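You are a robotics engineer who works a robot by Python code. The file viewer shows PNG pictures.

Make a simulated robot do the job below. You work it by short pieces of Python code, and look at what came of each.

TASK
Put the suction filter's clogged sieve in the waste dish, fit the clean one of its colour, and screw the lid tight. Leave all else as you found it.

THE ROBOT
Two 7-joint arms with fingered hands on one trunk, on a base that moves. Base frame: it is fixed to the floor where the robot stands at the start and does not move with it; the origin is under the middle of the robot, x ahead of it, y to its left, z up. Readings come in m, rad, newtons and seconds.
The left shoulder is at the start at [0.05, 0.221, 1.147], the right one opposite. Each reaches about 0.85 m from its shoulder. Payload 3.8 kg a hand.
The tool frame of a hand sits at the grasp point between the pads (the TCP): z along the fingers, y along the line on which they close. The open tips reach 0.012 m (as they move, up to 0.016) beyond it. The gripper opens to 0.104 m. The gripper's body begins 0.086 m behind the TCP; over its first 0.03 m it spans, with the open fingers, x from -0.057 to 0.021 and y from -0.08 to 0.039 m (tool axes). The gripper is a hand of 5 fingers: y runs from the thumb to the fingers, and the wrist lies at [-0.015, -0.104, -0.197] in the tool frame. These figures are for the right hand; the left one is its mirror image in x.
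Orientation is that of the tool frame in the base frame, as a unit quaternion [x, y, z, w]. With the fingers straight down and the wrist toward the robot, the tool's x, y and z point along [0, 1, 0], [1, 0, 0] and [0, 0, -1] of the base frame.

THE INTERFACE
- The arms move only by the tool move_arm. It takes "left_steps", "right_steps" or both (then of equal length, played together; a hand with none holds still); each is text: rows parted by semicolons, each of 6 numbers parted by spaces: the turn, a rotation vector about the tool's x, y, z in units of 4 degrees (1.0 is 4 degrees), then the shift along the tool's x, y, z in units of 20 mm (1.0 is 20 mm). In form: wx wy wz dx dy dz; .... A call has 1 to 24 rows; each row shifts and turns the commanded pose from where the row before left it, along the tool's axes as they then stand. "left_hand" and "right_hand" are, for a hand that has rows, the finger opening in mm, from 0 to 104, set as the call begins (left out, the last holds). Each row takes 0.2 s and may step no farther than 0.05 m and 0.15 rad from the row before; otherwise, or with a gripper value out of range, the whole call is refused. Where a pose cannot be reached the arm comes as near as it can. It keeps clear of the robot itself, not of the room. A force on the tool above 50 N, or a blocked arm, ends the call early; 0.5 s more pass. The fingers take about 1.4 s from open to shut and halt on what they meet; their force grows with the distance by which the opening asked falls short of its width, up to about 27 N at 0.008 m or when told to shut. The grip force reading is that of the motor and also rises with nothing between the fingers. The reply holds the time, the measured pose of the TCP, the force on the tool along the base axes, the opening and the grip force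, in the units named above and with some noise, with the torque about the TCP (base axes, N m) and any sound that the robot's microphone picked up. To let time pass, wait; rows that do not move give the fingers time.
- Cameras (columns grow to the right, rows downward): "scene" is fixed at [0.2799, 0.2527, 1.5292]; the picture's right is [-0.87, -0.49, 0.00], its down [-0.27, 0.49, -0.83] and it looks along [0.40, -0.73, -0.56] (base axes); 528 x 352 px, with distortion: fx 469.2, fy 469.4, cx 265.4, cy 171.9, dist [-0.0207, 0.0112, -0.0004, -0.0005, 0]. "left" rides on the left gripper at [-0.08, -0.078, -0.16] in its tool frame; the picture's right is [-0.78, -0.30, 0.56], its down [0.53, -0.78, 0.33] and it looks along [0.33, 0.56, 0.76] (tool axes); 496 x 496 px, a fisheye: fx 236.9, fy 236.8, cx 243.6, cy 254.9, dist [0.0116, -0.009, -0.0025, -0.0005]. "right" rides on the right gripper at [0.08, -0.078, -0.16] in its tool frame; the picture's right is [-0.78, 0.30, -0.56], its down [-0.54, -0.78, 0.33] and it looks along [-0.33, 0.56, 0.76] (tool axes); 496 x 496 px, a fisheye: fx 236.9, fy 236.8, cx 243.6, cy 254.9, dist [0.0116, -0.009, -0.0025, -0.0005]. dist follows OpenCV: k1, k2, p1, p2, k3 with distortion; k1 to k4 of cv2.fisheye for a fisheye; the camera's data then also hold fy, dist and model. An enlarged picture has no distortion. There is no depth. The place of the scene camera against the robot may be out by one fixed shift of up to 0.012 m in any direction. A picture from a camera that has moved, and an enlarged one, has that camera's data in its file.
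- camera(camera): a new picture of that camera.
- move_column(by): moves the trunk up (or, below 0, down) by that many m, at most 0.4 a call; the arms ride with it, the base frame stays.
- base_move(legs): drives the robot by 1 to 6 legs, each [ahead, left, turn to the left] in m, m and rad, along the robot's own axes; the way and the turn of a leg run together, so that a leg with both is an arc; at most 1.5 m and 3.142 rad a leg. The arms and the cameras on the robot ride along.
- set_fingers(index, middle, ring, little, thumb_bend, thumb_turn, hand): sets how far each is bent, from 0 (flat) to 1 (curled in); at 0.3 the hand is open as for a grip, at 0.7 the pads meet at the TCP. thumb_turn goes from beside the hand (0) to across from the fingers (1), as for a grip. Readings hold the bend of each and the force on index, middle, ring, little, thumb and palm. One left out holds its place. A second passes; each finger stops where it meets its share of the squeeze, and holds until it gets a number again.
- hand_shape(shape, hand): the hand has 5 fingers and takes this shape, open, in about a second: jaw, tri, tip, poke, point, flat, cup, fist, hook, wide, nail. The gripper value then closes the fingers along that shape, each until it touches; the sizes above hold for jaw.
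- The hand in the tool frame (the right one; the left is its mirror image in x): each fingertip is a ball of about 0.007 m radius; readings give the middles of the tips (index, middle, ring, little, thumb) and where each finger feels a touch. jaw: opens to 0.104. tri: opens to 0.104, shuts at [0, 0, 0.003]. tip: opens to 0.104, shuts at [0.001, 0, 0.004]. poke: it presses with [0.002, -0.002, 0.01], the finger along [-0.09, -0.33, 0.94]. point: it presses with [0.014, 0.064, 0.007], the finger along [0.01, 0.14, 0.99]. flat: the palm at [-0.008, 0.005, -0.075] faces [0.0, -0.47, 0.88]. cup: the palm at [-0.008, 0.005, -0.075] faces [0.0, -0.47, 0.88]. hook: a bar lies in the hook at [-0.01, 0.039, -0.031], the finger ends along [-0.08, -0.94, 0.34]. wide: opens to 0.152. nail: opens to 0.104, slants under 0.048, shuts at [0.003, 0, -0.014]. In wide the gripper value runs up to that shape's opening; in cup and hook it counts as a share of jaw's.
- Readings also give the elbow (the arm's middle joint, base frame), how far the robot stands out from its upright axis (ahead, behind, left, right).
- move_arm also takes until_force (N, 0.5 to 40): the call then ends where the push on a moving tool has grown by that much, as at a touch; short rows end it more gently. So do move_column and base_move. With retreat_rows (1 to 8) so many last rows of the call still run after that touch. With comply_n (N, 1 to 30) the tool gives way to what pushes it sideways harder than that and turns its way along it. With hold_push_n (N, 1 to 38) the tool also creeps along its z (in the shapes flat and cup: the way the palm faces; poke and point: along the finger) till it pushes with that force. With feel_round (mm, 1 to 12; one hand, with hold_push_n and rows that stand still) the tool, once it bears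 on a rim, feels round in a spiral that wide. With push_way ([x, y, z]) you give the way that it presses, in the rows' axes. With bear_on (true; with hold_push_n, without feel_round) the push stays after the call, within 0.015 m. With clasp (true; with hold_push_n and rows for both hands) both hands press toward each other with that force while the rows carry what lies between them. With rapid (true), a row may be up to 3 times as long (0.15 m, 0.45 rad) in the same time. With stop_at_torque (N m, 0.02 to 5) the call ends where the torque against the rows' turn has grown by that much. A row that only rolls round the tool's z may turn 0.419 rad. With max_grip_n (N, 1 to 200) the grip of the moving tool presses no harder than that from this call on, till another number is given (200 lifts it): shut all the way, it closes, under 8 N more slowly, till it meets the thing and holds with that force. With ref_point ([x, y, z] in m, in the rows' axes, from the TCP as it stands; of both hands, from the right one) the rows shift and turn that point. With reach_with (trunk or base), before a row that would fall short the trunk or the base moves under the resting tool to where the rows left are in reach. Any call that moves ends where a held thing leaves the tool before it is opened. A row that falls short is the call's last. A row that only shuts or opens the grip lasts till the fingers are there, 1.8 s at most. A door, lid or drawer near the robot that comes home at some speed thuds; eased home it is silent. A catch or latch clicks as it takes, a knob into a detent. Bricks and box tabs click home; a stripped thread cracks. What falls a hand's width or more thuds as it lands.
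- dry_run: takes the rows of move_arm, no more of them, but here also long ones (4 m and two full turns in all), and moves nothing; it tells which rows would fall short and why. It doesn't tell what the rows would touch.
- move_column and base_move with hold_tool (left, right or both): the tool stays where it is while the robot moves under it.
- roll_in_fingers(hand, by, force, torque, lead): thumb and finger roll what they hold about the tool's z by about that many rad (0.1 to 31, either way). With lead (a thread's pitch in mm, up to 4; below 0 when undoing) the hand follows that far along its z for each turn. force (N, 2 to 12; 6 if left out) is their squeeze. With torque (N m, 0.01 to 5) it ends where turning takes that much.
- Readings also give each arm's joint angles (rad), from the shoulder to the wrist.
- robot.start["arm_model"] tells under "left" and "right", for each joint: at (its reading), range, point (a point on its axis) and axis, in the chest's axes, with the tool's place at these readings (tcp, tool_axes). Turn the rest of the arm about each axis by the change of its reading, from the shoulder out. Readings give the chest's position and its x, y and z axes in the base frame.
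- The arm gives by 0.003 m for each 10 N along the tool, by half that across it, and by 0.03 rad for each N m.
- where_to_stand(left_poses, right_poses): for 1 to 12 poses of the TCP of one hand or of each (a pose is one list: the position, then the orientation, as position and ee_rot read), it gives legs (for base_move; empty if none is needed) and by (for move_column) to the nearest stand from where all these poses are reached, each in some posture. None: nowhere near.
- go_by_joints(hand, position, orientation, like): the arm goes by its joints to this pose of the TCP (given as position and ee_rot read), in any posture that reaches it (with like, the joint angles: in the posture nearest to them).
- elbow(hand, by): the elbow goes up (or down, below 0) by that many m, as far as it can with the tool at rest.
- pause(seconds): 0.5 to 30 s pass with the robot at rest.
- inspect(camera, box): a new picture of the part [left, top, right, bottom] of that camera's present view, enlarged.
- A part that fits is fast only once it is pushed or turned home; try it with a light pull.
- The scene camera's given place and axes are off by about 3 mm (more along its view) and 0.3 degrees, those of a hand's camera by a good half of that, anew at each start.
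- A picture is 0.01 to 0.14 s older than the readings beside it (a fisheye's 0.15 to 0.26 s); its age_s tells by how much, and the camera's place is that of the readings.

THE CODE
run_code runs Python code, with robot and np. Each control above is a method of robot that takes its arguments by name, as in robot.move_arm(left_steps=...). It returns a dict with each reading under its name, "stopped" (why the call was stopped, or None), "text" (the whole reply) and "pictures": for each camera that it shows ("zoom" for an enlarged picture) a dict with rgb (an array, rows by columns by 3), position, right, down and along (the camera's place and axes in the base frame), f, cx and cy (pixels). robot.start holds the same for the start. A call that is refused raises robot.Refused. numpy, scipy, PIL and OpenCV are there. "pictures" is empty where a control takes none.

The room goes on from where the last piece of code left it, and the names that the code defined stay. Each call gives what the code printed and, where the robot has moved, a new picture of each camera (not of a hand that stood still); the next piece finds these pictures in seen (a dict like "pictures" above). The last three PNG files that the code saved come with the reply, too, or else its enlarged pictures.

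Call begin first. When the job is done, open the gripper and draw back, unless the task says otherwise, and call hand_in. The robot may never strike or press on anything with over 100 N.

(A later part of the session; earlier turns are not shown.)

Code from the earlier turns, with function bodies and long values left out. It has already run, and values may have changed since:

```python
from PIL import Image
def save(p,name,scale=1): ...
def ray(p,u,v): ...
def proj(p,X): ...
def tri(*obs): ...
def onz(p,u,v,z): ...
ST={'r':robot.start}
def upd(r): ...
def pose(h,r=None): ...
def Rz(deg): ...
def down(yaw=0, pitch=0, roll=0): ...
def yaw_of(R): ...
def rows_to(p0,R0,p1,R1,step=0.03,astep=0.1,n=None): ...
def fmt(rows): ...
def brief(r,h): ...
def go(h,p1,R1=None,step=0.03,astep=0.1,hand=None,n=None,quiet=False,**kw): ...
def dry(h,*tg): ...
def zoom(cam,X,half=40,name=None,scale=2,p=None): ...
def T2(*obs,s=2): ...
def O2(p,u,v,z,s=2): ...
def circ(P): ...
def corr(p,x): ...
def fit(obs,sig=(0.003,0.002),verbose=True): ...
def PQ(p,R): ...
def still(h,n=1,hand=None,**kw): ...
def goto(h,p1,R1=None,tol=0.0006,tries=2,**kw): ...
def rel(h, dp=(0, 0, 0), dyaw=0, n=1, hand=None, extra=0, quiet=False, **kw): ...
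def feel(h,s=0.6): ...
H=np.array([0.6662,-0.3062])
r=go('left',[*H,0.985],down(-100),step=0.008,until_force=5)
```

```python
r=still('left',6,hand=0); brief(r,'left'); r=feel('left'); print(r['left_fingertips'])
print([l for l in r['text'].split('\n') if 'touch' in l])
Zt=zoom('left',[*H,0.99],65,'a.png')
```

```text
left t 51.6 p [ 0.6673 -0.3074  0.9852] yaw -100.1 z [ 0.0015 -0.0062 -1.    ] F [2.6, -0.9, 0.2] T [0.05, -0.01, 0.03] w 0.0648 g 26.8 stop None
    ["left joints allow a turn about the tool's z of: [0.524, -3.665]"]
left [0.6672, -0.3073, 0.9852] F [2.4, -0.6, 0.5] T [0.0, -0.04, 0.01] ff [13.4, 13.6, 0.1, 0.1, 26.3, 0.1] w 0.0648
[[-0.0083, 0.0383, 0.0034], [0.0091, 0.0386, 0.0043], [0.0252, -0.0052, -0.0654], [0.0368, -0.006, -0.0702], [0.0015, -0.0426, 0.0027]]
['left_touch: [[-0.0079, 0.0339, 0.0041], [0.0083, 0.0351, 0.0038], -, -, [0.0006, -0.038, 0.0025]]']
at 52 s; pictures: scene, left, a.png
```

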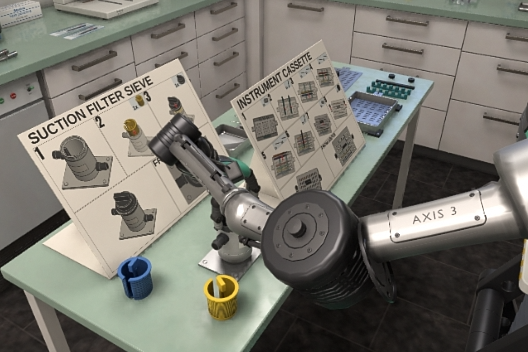

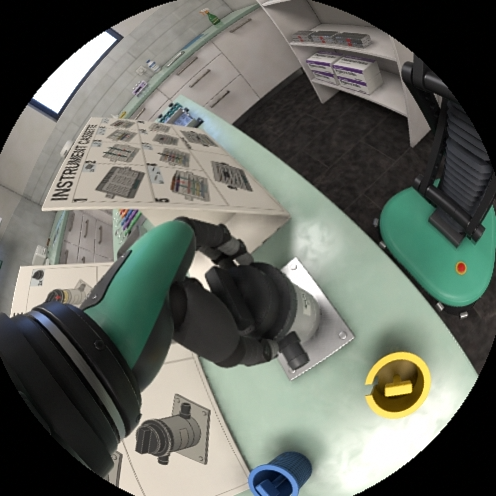

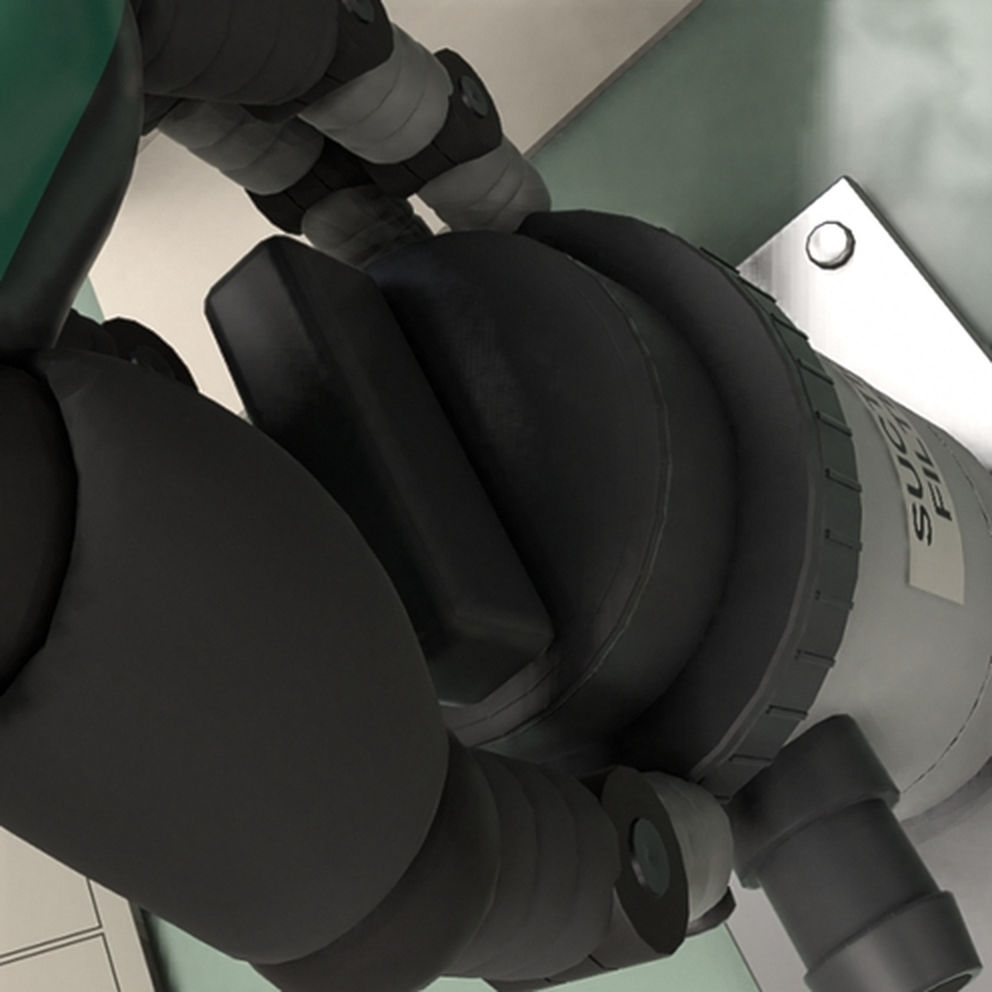

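```python
def lidc(h,r=None):
    r=r or ST['r']; t=np.array(r[h+'_fingertips'])[[0,1,4]]; c,R,_=circ(t); p,Q=pose(h,r)
    return c,R,p+Q.apply([c[0],c[1],0])
print(lidc('left'))
def turn(h,deg,pitch=0.0,per=4,ref=None,quiet=False,**kw):
    # deg>0: anticlockwise from above (tool z points down)
    n=int(np.ceil(abs(deg)/per)); d=deg/n
    rows=[[0,0,-d/4,0,0,-(pitch*d/360)/0.02]]*n
    if ref is not None: kw['ref_point']=[float(x) for x in ref]
    r=upd(robot.move_arm(**{h+'_steps':fmt(rows)},**kw))
    if not quiet: brief(r,h)
    return r
for i in range(4):
    r=turn('left',5,0.003,per=2.5,ref=[0.001,-0.0016,0],stop_at_torque=2.0); print(r['left_fingertips'][0],r['left_fingertips'][4],r['left_finger forces'])
feel('left')
Zt=zoom('left',[*H,0.99],65,'a.png')
```

```text
(array([ 0.0011, -0.0016]), np.float64(0.04099602532824831), array([ 0.6686, -0.3059,  0.9852]))
left t 53.0 p [ 0.6664 -0.3076  0.9849] yaw -95.6 z [ 0.0037 -0.0062 -1.    ] F [2.3, -0.5, 0.5] T [-0.04, -0.02, -0.31] w 0.0642 g 26.8 stop None
    ["left joints allow a turn about the tool's z of: [0.524, -3.491]"]
[-0.0095, 0.0364, 0.0037] [0.0047, -0.0435, 0.0037] [13.5, 13.3, 0.0, 0.0, 26.7, 0.1]
left t 53.8 p [ 0.6675 -0.3068  0.985 ] yaw -90.9 z [-0.    -0.004 -1.   ] F [3.1, -1.4, -0.5] T [0.03, -0.02, -0.39] w 0.0639 g 26.6 stop None
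    ["left joints allow a turn about the tool's z of: [0.698, -3.491]"]
[-0.0085, 0.0376, 0.004] [0.0029, -0.0426, 0.0027] [14.4, 12.7, 0.0, 0.1, 26.2, 0.0]
left t 54.6 p [ 0.6678 -0.3086  0.9852] yaw -85.6 z [ 0.0082 -0.0057 -0.9999] F [5.8, -1.9, -0.9] T [0.01, -0.01, -0.25] w 0.0639 g 27.3 stop None
    ["left joints allow a turn about the tool's z of: [0.698, -3.316]"]
[-0.0085, 0.0376, 0.004] [-0.0001, -0.0432, 0.0025] [14.2, 12.8, 0.0, 0.0, 24.5, 0.1]
left t 55.4 p [ 0.6681 -0.3087  0.9855] yaw -80.5 z [ 0.0083 -0.0033 -1.    ] F [5.4, -3.0, -0.4] T [0.01, 0.0, -0.18] w 0.0644 g 27.2 stop None
    ["left joints allow a turn about the tool's z of: [0.873, -3.316]"]
[-0.0076, 0.0381, 0.0043] [-0.001, -0.0436, 0.0026] [13.8, 13.9, 0.0, 0.1, 23.9, 0.0]
left [0.6679, -0.3087, 0.9855] F [5.2, -2.0, -0.7] T [0.03, -0.03, -0.13] ff [14.2, 14.1, 0.0, 0.0, 24.6, 0.0] w 0.0642
at 56 s; pictures: scene, left, a.png
```

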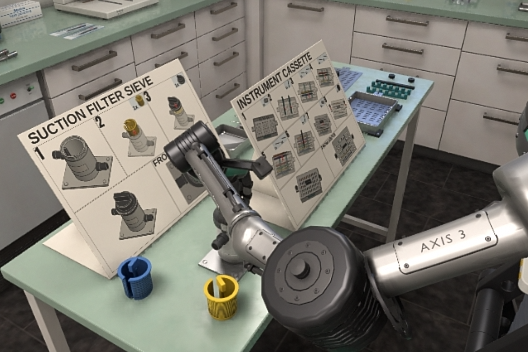

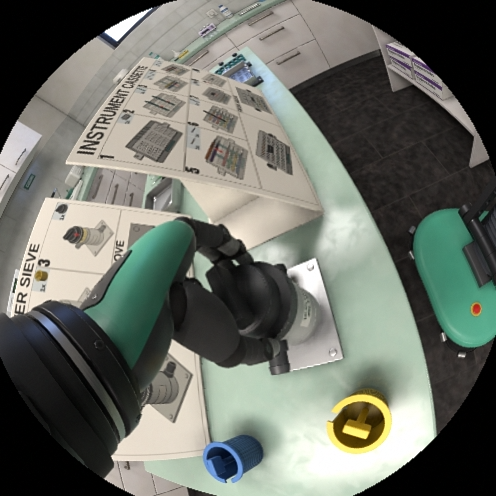

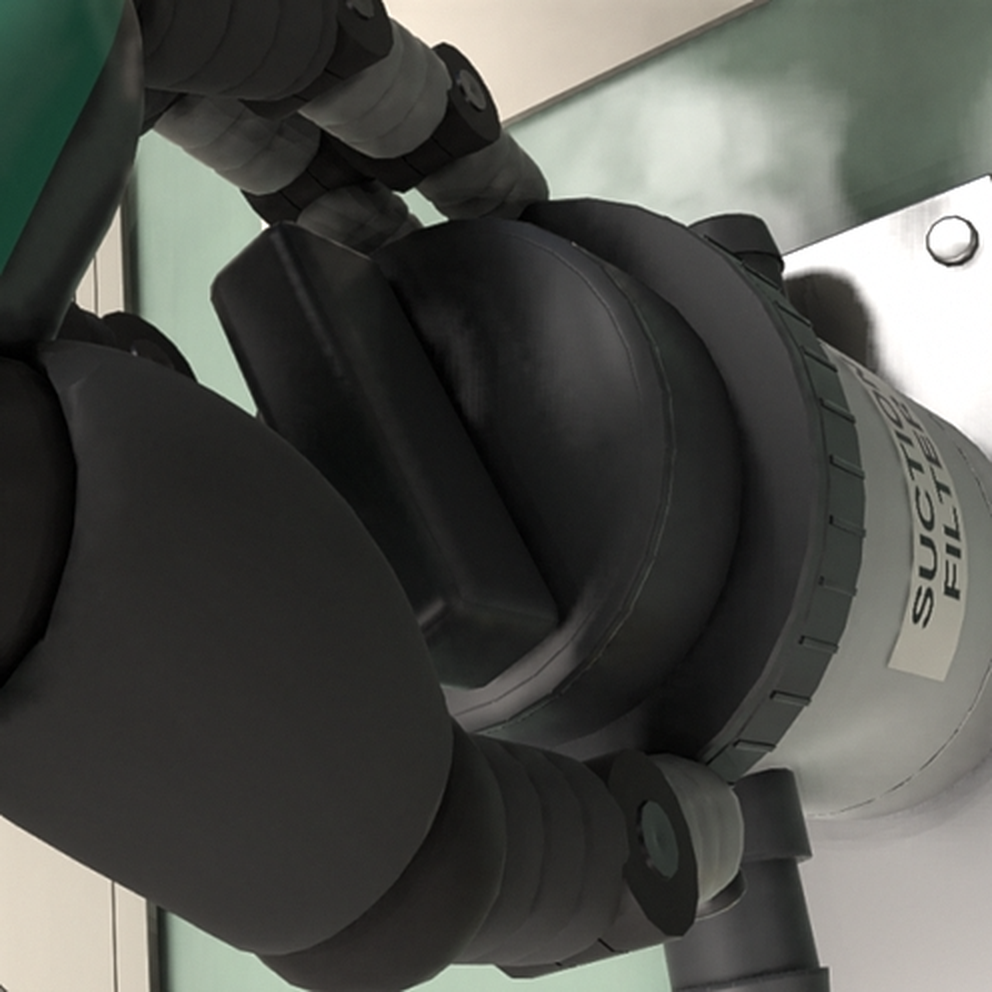

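```python
def relax(h,fz=0.0,k=0.0003,thr=2.0):
    r=upd(robot.pause(seconds=0.5)); F=np.array(r[h+'_force'])-[0,0,fz]
    if np.linalg.norm(F)>thr: rel(h,np.clip(F*k,-0.002,0.002),quiet=True)
    return F
tot=20
for i in range(5):
    F=relax('left')
    r=turn('left',20,0.003,per=4,ref=[0.0,-0.0016,0],stop_at_torque=1.5); tot+=20
    print('  F before',F,lidc('left'))
    if r['stopped']: break
feel('left')
```

```text
left t 58.6 p [ 0.6687 -0.3083  0.9845] yaw -60.2 z [ 0.004  -0.0072 -1.    ] F [2.4, -2.0, -0.2] T [0.04, 0.0, -0.03] w 0.064 g 27.1 stop None
    ["left joints allow a turn about the tool's z of: [1.222, -2.967]"]
  F before [ 5.7 -2.9 -0.1] (array([ 0.0032, -0.0007]), np.float64(0.040868468209151076), array([ 0.6711, -0.3061,  0.9845]))
left t 60.8 p [ 0.67   -0.3076  0.9852] yaw -40.2 z [ 0.0043 -0.0046 -1.    ] F [1.1, 0.0, 0.1] T [0.0, -0.02, -0.09] w 0.064 g 26.7 stop None
    ["left joints allow a turn about the tool's z of: [1.571, -2.443]"]
  F before [ 3.6 -2.7  0.1] (array([ 0.0045, -0.0013]), np.float64(0.041307353828646476), array([ 0.6719, -0.3033,  0.9852]))
left t 62.7 p [ 0.6705 -0.3073  0.9854] yaw -20.1 z [ 0.0052 -0.011  -0.9999] F [-1.0, -2.0, -0.3] T [0.03, -0.01, -0.05] w 0.0634 g 26.9 stop None
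    ["left joints allow a turn about the tool's z of: [1.745, -2.094]"]
  F before [0.1 0.9 1. ] (array([ 0.0024, -0.0015]), np.float64(0.04175195333921645), array([ 0.6699, -0.3046,  0.9854]))
left t 65.1 p [ 0.671  -0.3088  0.9865] yaw -0.3 z [ 0.0071 -0.0071 -0.9999] F [1.9, 1.3, 0.7] T [0.02, 0.01, -0.07] w 0.0634 g 27.7 stop None
    ["left joints allow a turn about the tool's z of: [2.269, -1.92]"]
  F before [-1.5 -2.4  0.4] (array([ 0.0046, -0.0017]), np.float64(0.04162200854207328), array([ 0.6694, -0.3042,  0.9865]))
left t 67.3 p [ 0.671  -0.3059  0.986 ] yaw 19.8 z [ 0.0088 -0.0013 -1.    ] F [2.1, 0.8, 0.9] T [-0.02, 0.0, 0.02] w 0.0634 g 27.5 stop None
    ["left joints allow a turn about the tool's z of: [2.618, -1.396]"]
  F before [2.7 0.9 0.9] (array([ 0.0046, -0.0017]), np.float64(0.04162200854207328), array([ 0.6679, -0.3021,  0.986 ]))
left [0.671, -0.306, 0.9859] F [1.0, 1.4, 1.6] T [-0.01, 0.0, 0.04] ff [15.0, 14.0, 0.0, 0.1, 25.0, 0.1] w 0.0634
at 68 s; pictures: scene, left
```

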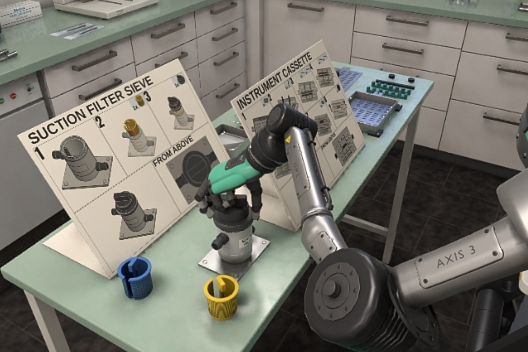

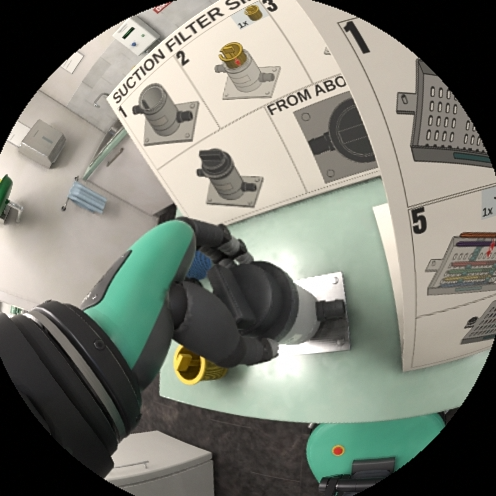

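```python
H=np.array([0.669,-0.3052])
def regrip(h,yaw,z):
    still(h,3,hand=96)
    r=go(h,[*H,z],down(yaw),astep=0.12,quiet=True)
    r=goto(h,[*H,z],down(yaw),tol=0.001,tries=1)
    r=still(h,5,hand=0); r=feel(h); print(lidc(h))
regrip('left',-100,0.9862)
for i in range(4):
    F=relax('left')
    r=turn('left',30,0.003,per=4,ref=[0.001,-0.001,0],stop_at_torque=1.0); tot+=30
    print('  F before',F,lidc('left'))
    if r['stopped']: break
feel('left')
r=rel('left',(0,0,0.003),n=3,until_force=5); feel('left')
```

```text
left t 75.4 p [ 0.6689 -0.3046  0.9874] yaw -100.0 z [ 0.0002  0.002  -1.    ] F [3.4, -2.0, -1.0] T [0.07, 0.12, 0.07] w 0.0968 g 0.0 stop None
    ["left joints allow a turn about the tool's z of: [0.524, -3.665]"]
left [0.6697, -0.3037, 0.9859] F [3.7, -1.4, 0.0] T [0.07, 0.06, 0.05] ff [12.7, 13.3, 1.9, 0.0, 25.8, 0.0] w 0.0611
(array([0.0034, 0.0029]), np.float64(0.041402372005986766), array([ 0.6725, -0.3071,  0.9859]))
left t 81.0 p [ 0.6695 -0.3038  0.9859] yaw -70.0 z [ 0.0023 -0.0016 -1.    ] F [-0.7, 3.1, 3.0] T [0.06, 0.02, -0.04] w 0.06 g 27.1 stop None
    ["left joints allow a turn about the tool's z of: [1.047, -3.142]"]
  F before [ 2.7 -1.9 -0.6] (array([0.    , 0.0024]), np.float64(0.041003750657579933), array([ 0.6704, -0.306 ,  0.9859]))
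left t 84.1 p [ 0.6685 -0.3037  0.9867] yaw -39.9 z [ 0.0045 -0.0001 -1.    ] F [-3.5, 1.5, 1.6] T [0.04, 0.07, -0.04] w 0.0601 g 26.8 stop None
    ["left joints allow a turn about the tool's z of: [1.571, -2.618]"]
  F before [-0.6  2.5  1.2] (array([0.   , 0.002]), np.float64(0.0413550857986129), array([ 0.6701, -0.305 ,  0.9867]))
left t 87.1 p [ 0.6673 -0.3039  0.9872] yaw -10.1 z [ 0.011  -0.0038 -0.9999] F [-4.3, -1.9, -0.5] T [0.03, 0.06, -0.04] w 0.0598 g 27.2 stop None
    ["left joints allow a turn about the tool's z of: [2.094, -2.094]"]
  F before [-3.5  2.3  2.2] (array([-0.0004,  0.0016]), np.float64(0.040916804898119837), array([ 0.6688, -0.3046,  0.9872]))
left t 89.8 p [ 0.667  -0.3056  0.9874] yaw 19.8 z [ 0.  0. -1.] F [-4.7, -2.0, -0.3] T [-0.04, 0.07, -0.03] w 0.0581 g 27.4 stop None
    ["left joints allow a turn about the tool's z of: [2.618, -1.571]"]
  F before [-3.9 -0.6  0.5] (array([-0.0005,  0.0013]), np.float64(0.04062991304319293), array([ 0.6684, -0.3056,  0.9874]))
left [0.6669, -0.3056, 0.9875] F [-4.7, -1.1, 0.7] T [0.0, 0.02, -0.05] ff [12.5, 12.0, 0.0, 0.1, 28.0, 0.1] w 0.0581
left t 91.7 p [ 0.6674 -0.3044  0.9939] yaw 20.2 z [ 0.0121 -0.0036 -0.9999] F [-4.0, -1.3, 6.8] T [-0.01, -0.05, 0.01] w 0.0486 g 27.1 stop stopped in row 3 (left hand): the force on the tool changed by as much as was asked; the commanded pose now lies on the row's line, as far along as the tool got
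    ["left joints allow a turn about the tool's z of: [2.618, -1.571]", "stopped in row 3 (left hand): the force on the tool changed by as much as was asked; the commanded pose now lies on the row's line, as far along as the tool got"]
left [0.6674, -0.3044, 0.9939] F [-3.9, -1.3, 6.7] T [0.05, -0.01, 0.01] ff [12.2, 12.5, 0.0, 0.0, 31.6, 0.0] w 0.0486
at 92 s; pictures: scene, left
```

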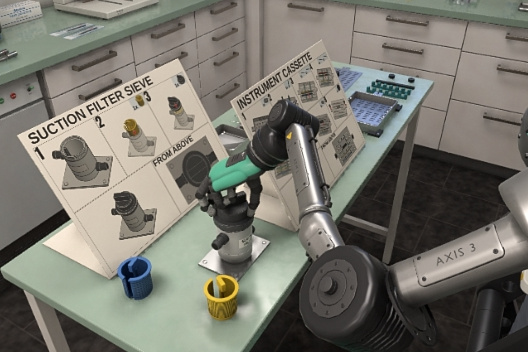

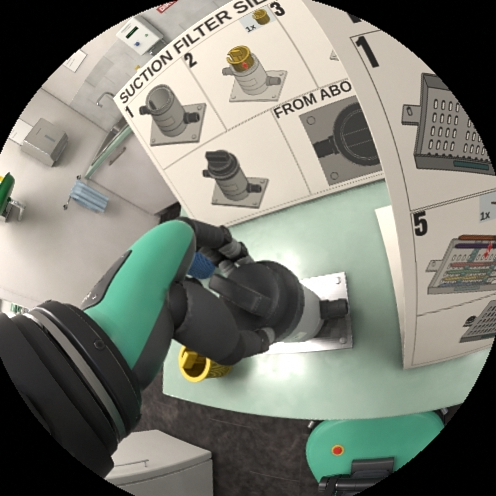

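```python
r=ST['r']; print(r['left_fingertips'],r['left_touch'] if 'left_touch' in r else None)
Zt=zoom('left',[*H,0.99],65,'a.png')
Zs=zoom('scene',[*H,0.985],40,'b.png')
```

```text
[[-0.0084, 0.0343, 0.0041], [0.0084, 0.0372, 0.0041], [0.0255, -0.0048, -0.0651], [0.0369, -0.0059, -0.0706], [-0.0005, -0.0326, 0.0036]] [[-0.0055, 0.0351, 0.0102], [0.0055, 0.0357, 0.0114], None, None, [-0.001, -0.0305, 0.005]]
at 92 s; pictures: a.png, b.png
```

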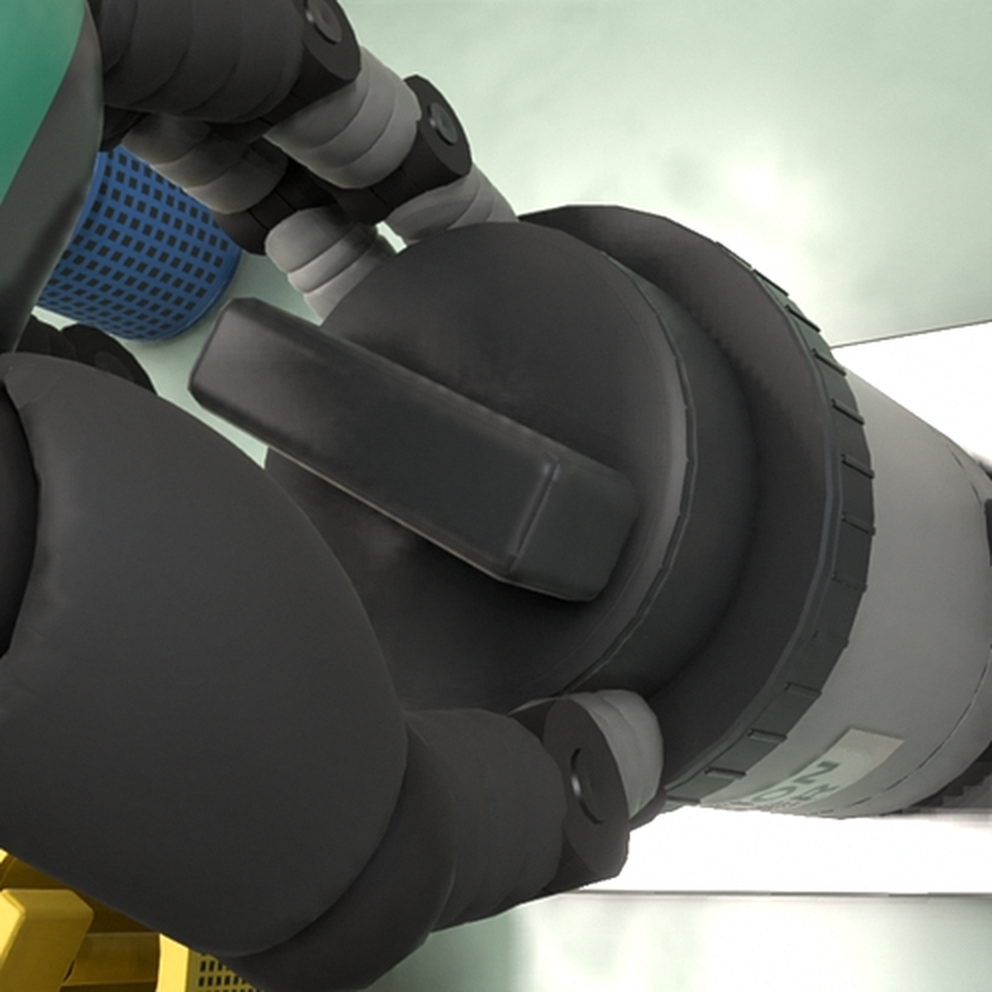

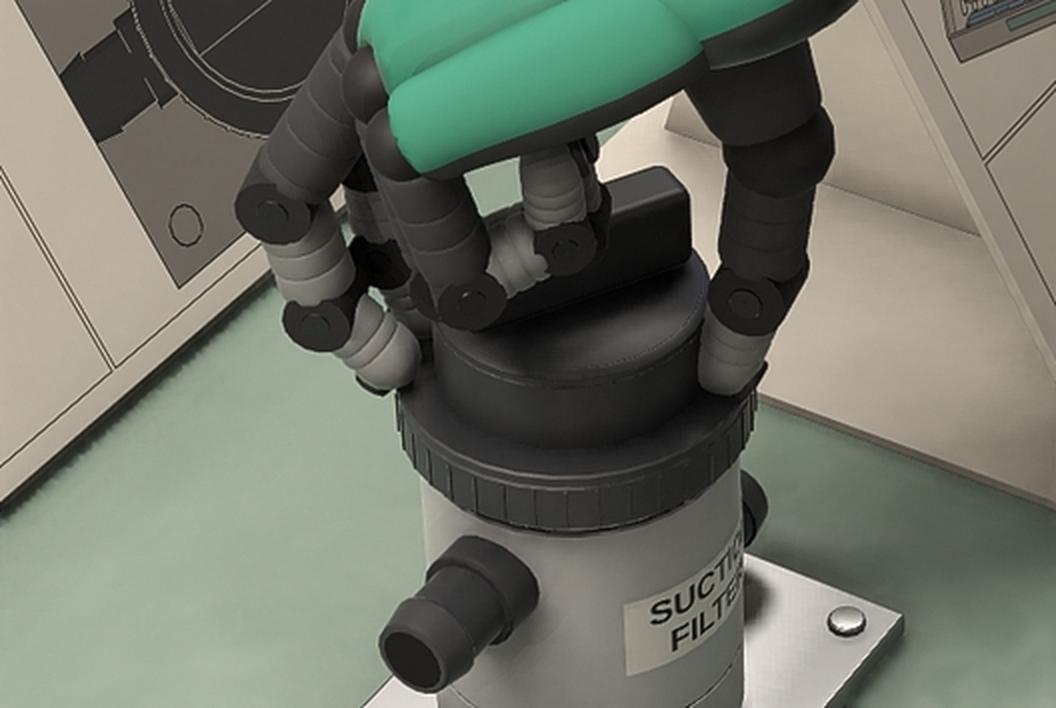

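```python
a=O2(Zt,192,380,1.0235); b=O2(Zt,508,575,1.0235); print(a,b,np.degrees(np.arctan2(*(a-b)[[1,0]])))
still('left',4,hand=85)
rel('left',(0,0,0.008),n=2,quiet=True)
def regrip(h,yaw,z,op=80):
    still(h,3,hand=op)
    r=go(h,[*H,z],down(yaw),astep=0.12,quiet=True)
    r=goto(h,[*H,z],down(yaw),tol=0.001,tries=1)
    r=still(h,5,hand=0); r=feel(h); print(lidc(h),r[h+'_touch'])
regrip('left',-100,0.999)
Zt=zoom('left',[*H,0.99],65,'a.png')
Zs=zoom('scene',[*H,0.985],40,'b.png')
```

```text
[ 0.6742 -0.2877  1.0235] [ 0.6488 -0.3278  1.0235] 57.58051539982058
left t 103.6 p [ 0.6692 -0.3047  1.0008] yaw -100.2 z [-0.002   0.0002 -1.    ] F [0.0, -0.2, 1.0] T [0.03, 0.0, -0.05] w 0.0783 g 0.0 stop None
    ["left joints allow a turn about the tool's z of: [0.524, -3.665]"]
left [0.669, -0.3046, 1.0006] F [2.2, -1.1, -0.3] T [-0.06, 0.0, 0.02] ff [13.7, 13.4, 0.1, 0.1, 26.4, 0.0] w 0.0451
(array([-0.0005,  0.0014]), np.float64(0.03253076330071769), array([ 0.6683, -0.3059,  1.0006])) [[-0.0091, 0.0292, 0.0043], [0.007, 0.0297, 0.0048], None, None, [-0.0009, -0.0264, 0.0025]]
at 107 s; pictures: scene, left, a.png, b.png
```

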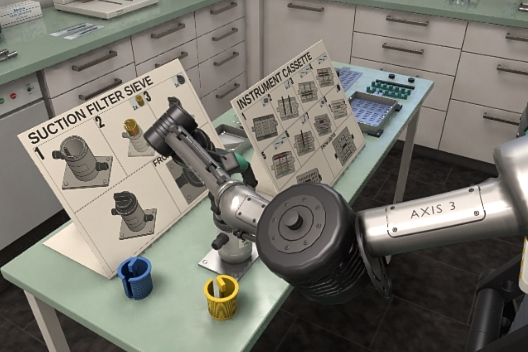

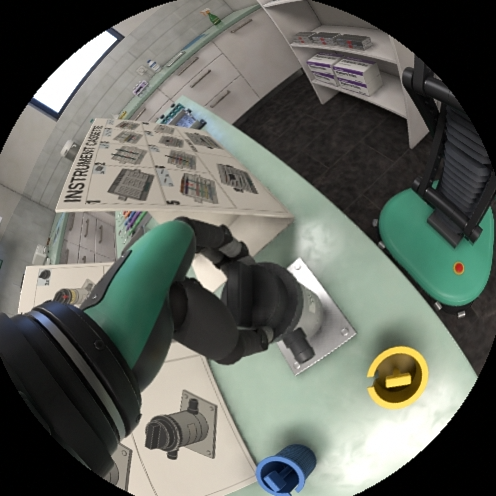

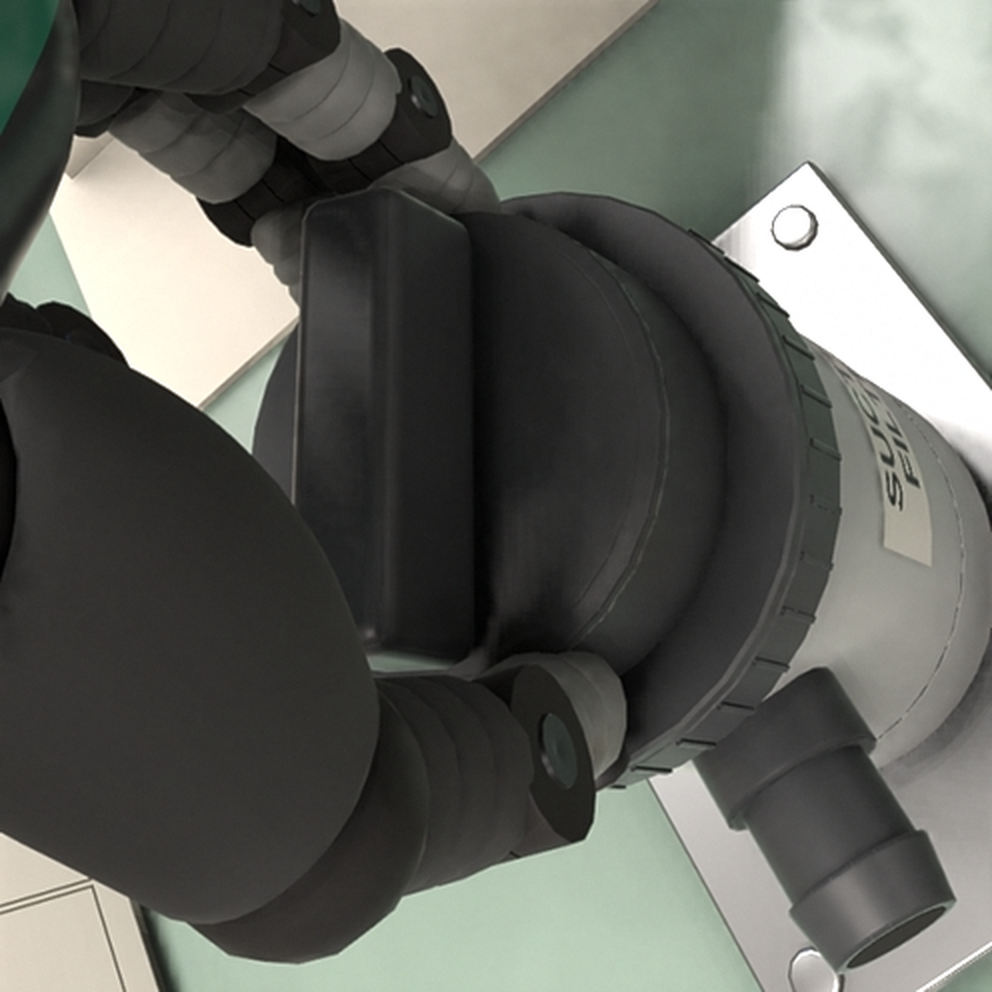

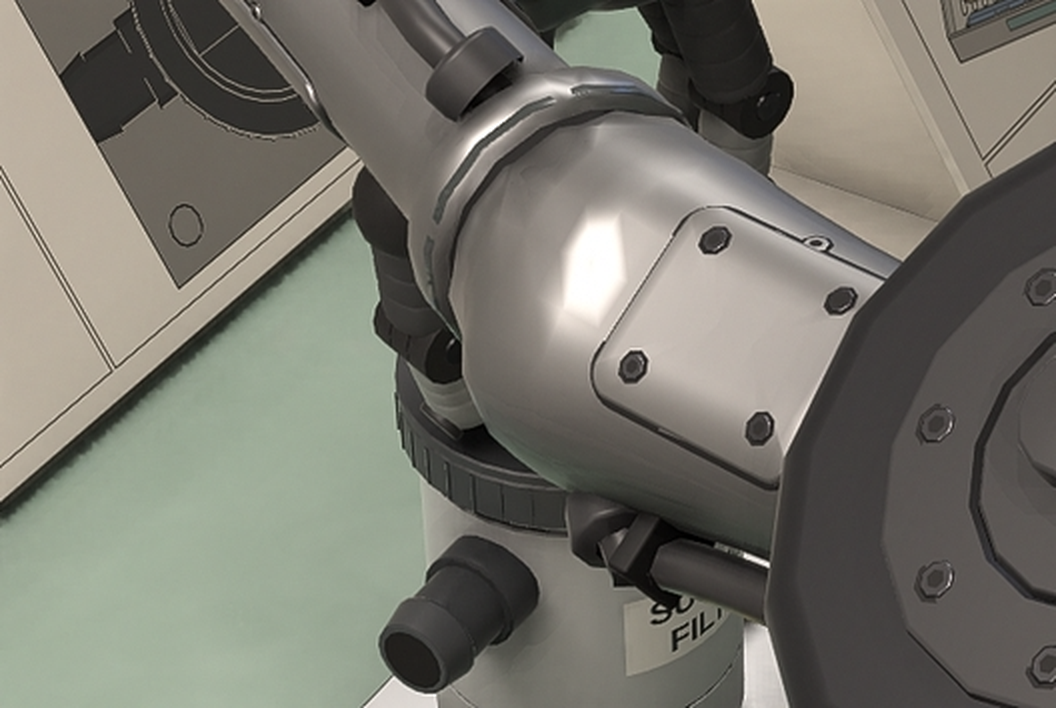

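```python
tot=149
still('left',3,hand=72); rel('left',(0,0,-0.0025),quiet=True); still('left',5,hand=0); r=feel('left'); print(lidc('left'),r['left_touch'])
def stroke(h,n=4,d=30,pitch=0.003,tq=1.0,fz=0):
    global tot
    for i in range(n):
        F=relax(h,fz); y0=yaw_of(pose(h)[1])
        c=lidc(h)[0]
        r=turn(h,d,pitch,per=4,ref=[c[0],c[1],0],stop_at_torque=tq,quiet=True); p,R=pose(h); tot+=yaw_of(R)-y0
        print('tot %.0f'%tot,'Fb',F,'p',p,'yaw %.1f'%yaw_of(R),'F',r[h+'_force'],'T',r[h+'_wrist_torque'],'w',r[h+'_width'],'c',lidc(h)[2],r['stopped'],[l for l in r['text'].split('\n') if 'sound' in l or 'heard' in l])
        if r['stopped']: break
    return r
stroke('left'); feel('left')
r=rel('left',(0,0,0.003),n=3,until_force=4); feel('left')
```

```text
left [0.6691, -0.3063, 0.998] F [-0.7, -1.5, -0.3] T [0.09, 0.04, 0.01] ff [13.4, 12.3, 0.0, 0.1, 24.8, 0.0] w 0.0454
(array([ 0.0005, -0.    ]), np.float64(0.03337692386727303), array([ 0.6696, -0.3064,  0.998 ])) [[-0.0082, 0.028, 0.0041], [0.008, 0.0276, 0.0035], None, None, [-0.0011, -0.0265, 0.0033]]
tot 179 Fb [-0.4 -1.9  0.1] p [ 0.6689 -0.3064  0.9999] yaw -70.1 F [1.8, -4.5, 0.7] T [0.03, 0.02, -0.02] w 0.0448 c [ 0.6697 -0.3072  0.9999] None []
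tot 209 Fb [ 1.9 -5.   0.4] p [ 0.6689 -0.3053  0.9995] yaw -40.2 F [-0.7, 1.1, -0.1] T [0.04, 0.01, -0.03] w 0.0438 c [ 0.6685 -0.306   0.9995] None []
tot 239 Fb [-0.3  1.8  0.9] p [ 0.6686 -0.3052  0.9996] yaw -10.0 F [0.0, 0.6, 2.4] T [-0.01, 0.01, -0.03] w 0.0437 c [ 0.669  -0.3061  0.9996] None []
tot 269 Fb [-0.7  0.6  1.8] p [ 0.6688 -0.3067  0.9989] yaw 20.0 F [0.7, 0.9, 2.6] T [0.01, 0.01, -0.05] w 0.0437 c [ 0.6691 -0.3074  0.9989] None []
left [0.6688, -0.3066, 0.9989] F [-0.8, 0.0, 2.7] T [-0.01, 0.02, -0.08] ff [13.8, 12.8, 0.0, 0.0, 26.7, 0.0] w 0.0437
left t 125.8 p [ 0.6687 -0.3067  0.9992] yaw 20.0 z [-0.0011 -0.0016 -1.    ] F [0.4, 2.3, -1.8] T [0.05, -0.02, -0.03] w 0.0437 g 27.1 stop None
    ["left joints allow a turn about the tool's z of: [2.618, -1.571]"]
left [0.6687, -0.3068, 0.9993] F [1.0, 2.9, -2.7] T [0.03, -0.02, -0.06] ff [14.4, 13.6, 0.0, 0.1, 26.0, 0.1] w 0.0437
at 126 s; pictures: scene, left
```

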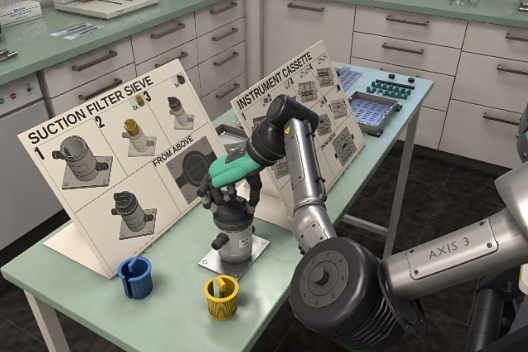

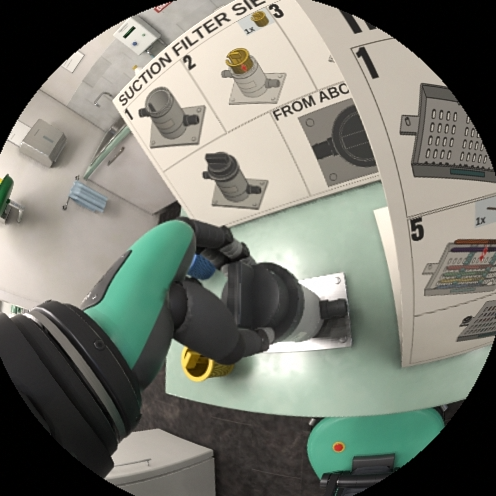

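```python
H=np.array([0.6690,-0.3062])
rel('left',(0,0,-0.0015),quiet=True)
regrip('left',-100,0.9985,op=76)
def pulltest(h):
    r0=feel(h); r=rel(h,(0,0,0.004),n=4,until_force=4,quiet=True); r1=feel(h)
    dz=r1[h+'_position'][2]-r0[h+'_position'][2]; dF=r1[h+'_force'][2]-r0[h+'_force'][2]
    print('pull dz %.4f dF %.1f'%(dz,dF),r['stopped'] is not None)
    return dz,dF,r1[h+'_force'][2]
stroke('left',2); dz,dF,Fz=pulltest('left')
if Fz<-2:
    rel('left',(0,0,Fz*0.0005),quiet=True); stroke('left',2); dz,dF,Fz=pulltest('left')
```

```text
left t 134.3 p [ 0.6694 -0.3056  0.9983] yaw -99.9 z [-0.0058  0.0025 -1.    ] F [0.2, -0.1, -0.3] T [0.01, -0.03, 0.02] w 0.0776 g 0.1 stop None
    ["left joints allow a turn about the tool's z of: [0.524, -3.665]"]
left [0.6698, -0.3062, 0.9981] F [2.3, 0.4, 0.1] T [0.04, -0.02, 0.02] ff [13.0, 13.9, 0.0, 0.0, 27.1, 0.0] w 0.0436
(array([-0.0005, -0.0002]), np.float64(0.03258186279865481), array([ 0.6693, -0.3059,  0.9981])) [[-0.0087, 0.0269, 0.0033], [0.007, 0.0265, 0.0041], None, None, [0.0002, -0.0276, 0.0031]]
tot 299 Fb [ 2.6 -0.2  0.3] p [ 0.6711 -0.3067  0.9985] yaw -70.1 F [1.2, -2.6, -0.9] T [-0.03, -0.01, 0.01] w 0.0429 c [ 0.668  -0.308   0.9985] None []
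tot 329 Fb [-0.6  0.2 -2.7] p [ 0.6706 -0.3042  0.9998] yaw -40.1 F [1.0, -4.2, -0.2] T [0.02, 0.02, -0.05] w 0.0429 c [ 0.6691 -0.3069  0.9998] None []
left [0.6705, -0.3043, 0.9998] F [0.5, -3.7, -1.1] T [0.05, -0.01, -0.06] ff [15.1, 14.1, 0.1, 0.1, 25.2, 0.1] w 0.0429
left [0.6705, -0.3043, 0.9998] F [0.8, -4.1, 0.7] T [-0.02, -0.03, 0.04] ff [14.6, 14.0, 0.1, 0.0, 25.3, 0.1] w 0.0426
pull dz 0.0000 dF 1.8 True
at 147 s; pictures: scene, left
```

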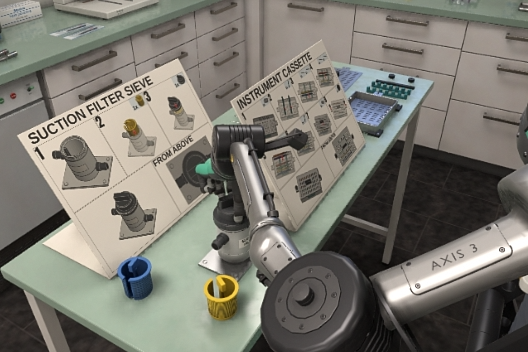

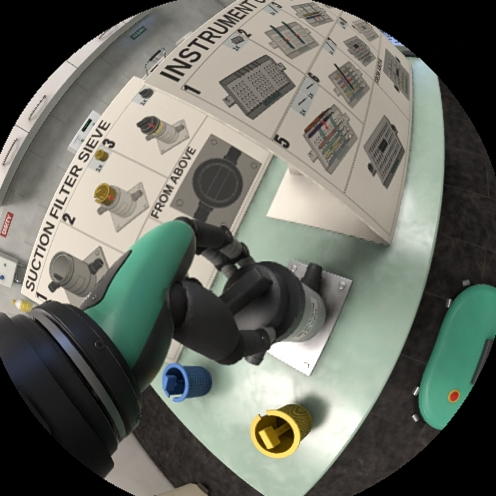

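```python
stroke('left',2); dz,dF,Fz=pulltest('left'); print(ST['r']['left_touch'])
Zs=zoom('scene',[*H,0.985],40,'b.png')
```

```text
tot 358 Fb [ 0.  -3.9 -1.1] p [ 0.6691 -0.3045  1.0014] yaw -10.3 F [1.1, -4.2, 0.6] T [0.02, 0.05, -0.05] w 0.0427 c [ 0.6688 -0.3068  1.0014] None []
tot 389 Fb [ 1.4 -3.7  0. ] p [ 0.6679 -0.3062  0.9999] yaw 20.0 F [2.4, -1.3, 0.3] T [0.01, -0.03, -0.05] w 0.0426 c [ 0.6693 -0.3081  0.9999] None []
left [0.6678, -0.3062, 0.9999] F [2.1, -1.6, 0.4] T [0.0, 0.01, -0.03] ff [15.0, 12.8, 0.0, 0.0, 25.7, 0.1] w 0.0426
left [0.6679, -0.3065, 0.9999] F [2.4, 0.0, -0.7] T [0.02, -0.01, 0.01] ff [14.7, 13.5, 0.0, 0.1, 25.6, 0.0] w 0.0427
pull dz 0.0000 dF -1.1 True
[[-0.0082, 0.0279, 0.0038], [0.008, 0.0272, 0.0039], None, None, [-0.0011, -0.028, 0.0029]]
at 155 s; pictures: scene, left, b.png
```

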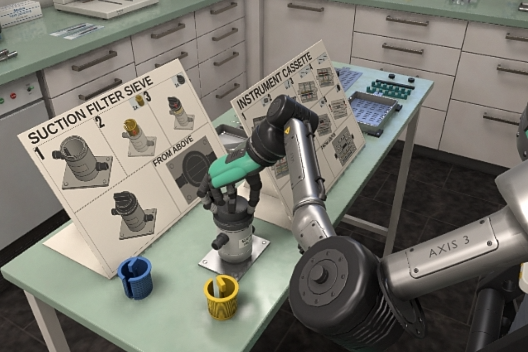

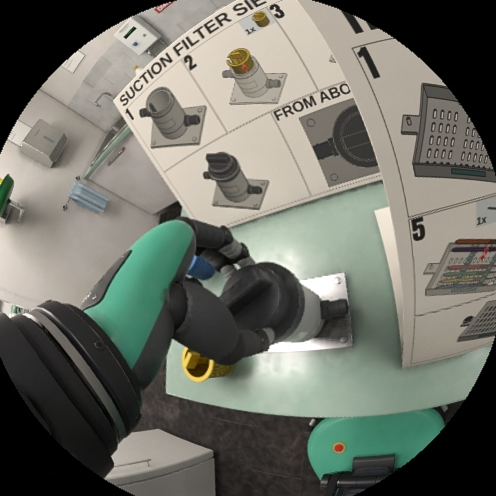

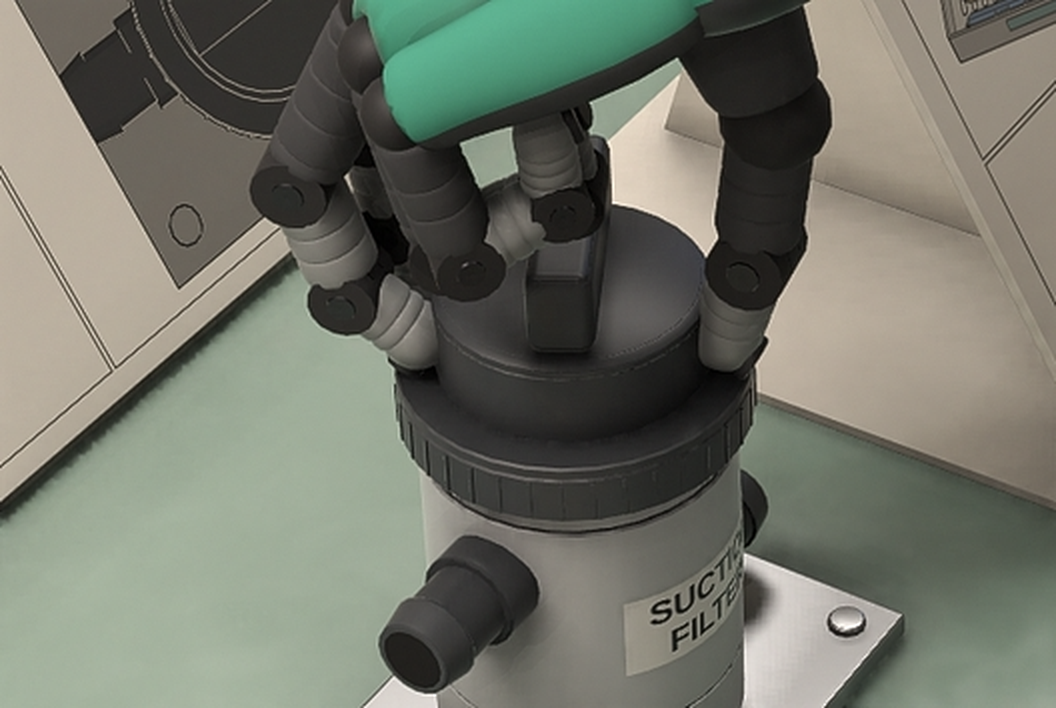

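```python
regrip('left',-100,0.9995,op=76)
for k in range(2):
    stroke('left',2); dz,dF,Fz=pulltest('left')
    if dz>0.002: break
    if Fz<-2: rel('left',(0,0,Fz*0.0005),quiet=True)
```

```text
left t 163.3 p [ 0.6696 -0.3045  0.9986] yaw -100.1 z [ 0.0045  0.0056 -1.    ] F [0.5, 0.2, -0.5] T [0.0, 0.0, 0.02] w 0.077 g 0.0 stop None
    ["left joints allow a turn about the tool's z of: [0.524, -3.665]"]
left [0.67, -0.3046, 0.9987] F [0.8, -0.5, -0.2] T [0.05, 0.05, 0.07] ff [15.0, 10.5, 0.0, 0.1, 26.1, 0.1] w 0.0449
(array([-0.0007,  0.0021]), np.float64(0.032591677302623065), array([ 0.6689, -0.3065,  0.9987])) [[-0.0092, 0.0288, 0.0038], [0.0068, 0.0291, 0.0039], None, None, [-0.0009, -0.0266, 0.0029]]
tot 419 Fb [0.8 0.1 0.2] p [ 0.6685 -0.3045  0.9996] yaw -70.2 F [1.8, 0.3, -0.4] T [0.07, 0.02, -0.03] w 0.0445 c [ 0.6671 -0.3066  0.9996] None []
tot 448 Fb [ 0.7  1.1 -0.3] p [ 0.6682 -0.3052  0.9992] yaw -40.3 F [1.1, 0.6, 1.7] T [0.03, 0.1, -0.05] w 0.0445 c [ 0.6697 -0.3068  0.9992] None []
left [0.6682, -0.3052, 0.9992] F [1.3, 0.7, 1.7] T [0.06, 0.07, -0.03] ff [15.9, 10.9, 0.0, 0.0, 26.4, 0.0] w 0.0445
left [0.6679, -0.3053, 0.9994] F [3.1, 0.0, -0.4] T [0.02, 0.02, -0.06] ff [16.0, 13.1, 0.0, 0.1, 25.7, 0.0] w 0.0445
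pull dz 0.0002 dF -2.1 True
tot 478 Fb [2.5 0.8 0.5] p [ 0.6685 -0.3049  0.9999] yaw -10.0 F [-0.9, -2.2, -0.5] T [-0.01, 0.09, -0.04] w 0.044 c [ 0.6703 -0.3047  0.9999] None []
tot 508 Fb [-2.8 -2.7 -0.8] p [ 0.6672 -0.3064  1.0006] yaw 19.6 F [1.3, -1.1, 1.4] T [-0.06, 0.08, -0.07] w 0.044 c [ 0.6687 -0.3053  1.0006] None []
left [0.6671, -0.3059, 1.0006] F [0.7, 0.3, 1.9] T [-0.04, 0.09, -0.02] ff [16.6, 9.9, 0.0, 0.0, 25.9, 0.0] w 0.044
left [0.6673, -0.306, 1.0008] F [-0.2, -0.5, -2.3] T [0.0, 0.02, 0.01] ff [15.7, 10.3, 0.0, 0.0, 26.3, 0.0] w 0.044
pull dz 0.0002 dF -4.2 True
at 182 s; pictures: scene
```

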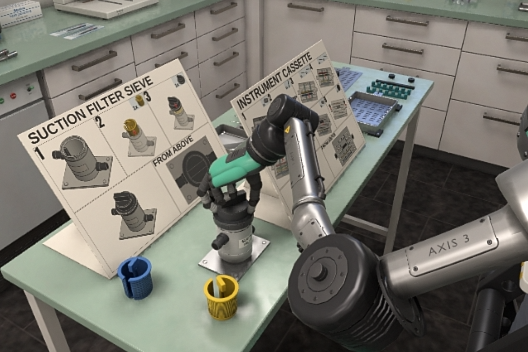

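```python
Zs_prev=Zs
Zs=zoom('scene',[*H,0.985],40)
a=Zs_prev['rgb'][160:300,180:400]; b=Zs['rgb'][160:300,180:400]
Image.fromarray(np.hstack([a,b])).resize((1320,420),Image.LANCZOS).save('a.png')
print(Zs['cx'],Zs['cy'],Zs_prev['cx'],Zs_prev['cy'],Zs['f'])
print(proj(Zs,[*H,0.98]),proj(Zs,[*H,0.981]))
```

```text
429.6 -0.5 429.6 -0.5 2075.3
[267.9738 187.9968] [267.8701 186.1319]
at 182 s; pictures: a.png
```

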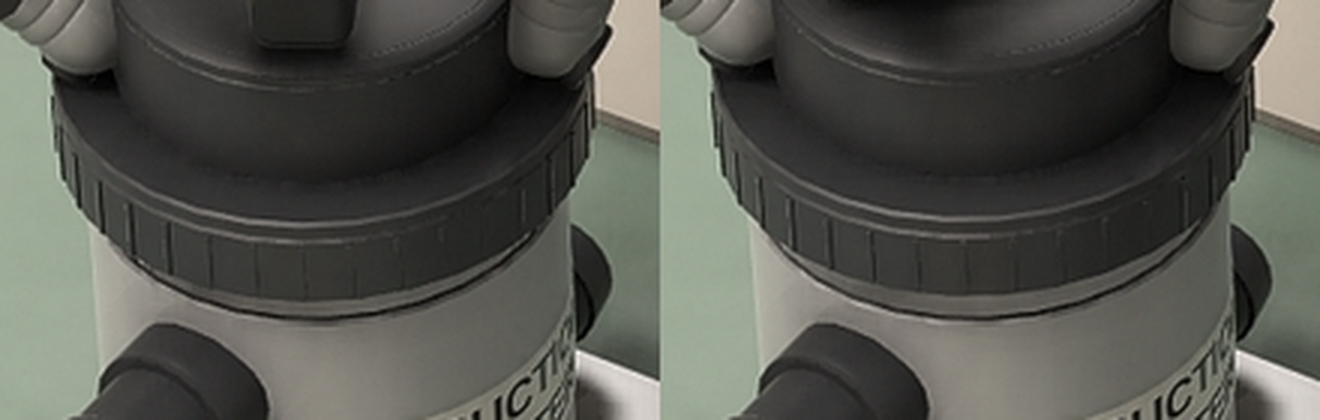

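```python
H=np.array([0.6688,-0.3062])
rel('left',(0,0,-0.001),quiet=True)
regrip('left',-100,1.0008,op=76)
for k in range(2):
    stroke('left',2); dz,dF,Fz=pulltest('left')
    if dz>0.002: break
    if Fz<-2: rel('left',(0,0,Fz*0.0005),quiet=True)
Zs_prev=Zs
Zs=zoom('scene',[*H,0.985],40)
a=Zs_prev['rgb'][160:300,180:400]; b=Zs['rgb'][160:300,180:400]
Image.fromarray(np.hstack([a,b])).resize((1320,420),Image.LANCZOS).save('a.png')
```

```text
left t 190.2 p [ 0.6686 -0.3072  1.001 ] yaw -99.6 z [ 0.0002  0.002  -1.    ] F [-0.1, -0.5, 0.3] T [0.0, 0.01, 0.0] w 0.078 g 0.0 stop None
    ["left joints allow a turn about the tool's z of: [0.524, -3.665]"]
left [0.669, -0.3072, 1.0008] F [0.3, 0.0, 0.4] T [0.02, 0.02, 0.04] ff [13.6, 13.1, 0.0, 0.0, 26.3, 0.1] w 0.0437
(array([-0.0008, -0.0017]), np.float64(0.03309696584159645), array([ 0.6685, -0.3054,  1.0008])) [[-0.0085, 0.0267, 0.0045], [0.0066, 0.027, 0.0039], None, None, [-0.001, -0.0293, 0.0029]]
tot 537 Fb [-0.2 -0.5  0.6] p [ 0.6711 -0.3065  1.    ] yaw -70.1 F [-0.7, -0.3, 1.7] T [0.06, 0.04, -0.07] w 0.0434 c [ 0.6692 -0.3059  1.    ] None []
tot 568 Fb [0.8 0.1 1.4] p [ 0.6703 -0.3057  1.0006] yaw -39.8 F [0.0, -2.6, 0.8] T [0.01, -0.02, -0.06] w 0.0431 c [ 0.6696 -0.3056  1.0006] None []
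left [0.6703, -0.3057, 1.0006] F [-0.1, -2.6, 0.0] T [-0.01, -0.02, -0.03] ff [15.6, 13.9, 0.0, 0.2, 26.4, 0.0] w 0.0431
left [0.6703, -0.3058, 1.0007] F [0.7, -3.1, 0.0] T [0.02, 0.0, 0.0] ff [15.5, 13.8, 0.1, 0.1, 26.1, 0.1] w 0.0429
pull dz 0.0001 dF 0.0 True
tot 598 Fb [ 0.9 -3.3  0.6] p [ 0.6701 -0.306   1.0011] yaw -10.0 F [-0.1, -0.8, 0.0] T [0.0, 0.0, -0.02] w 0.0431 c [ 0.6687 -0.3072  1.0011] None []
tot 628 Fb [-0.2 -0.4 -0.2] p [ 0.669  -0.3058  0.9993] yaw 20.0 F [1.0, -1.7, 0.3] T [-0.01, -0.05, -0.04] w 0.0427 c [ 0.6682 -0.3045  0.9993] None []
left [0.669, -0.3058, 0.9993] F [1.3, -2.0, 0.7] T [-0.02, -0.03, -0.05] ff [14.7, 14.6, 0.1, 0.0, 26.3, 0.0] w 0.0427
left [0.669, -0.3056, 0.9995] F [0.4, 2.0, -1.8] T [0.01, 0.0, -0.01] ff [14.7, 14.3, 0.0, 0.1, 25.8, 0.0] w 0.0426
pull dz 0.0002 dF -2.5 True
at 208 s; pictures: scene, a.png
```

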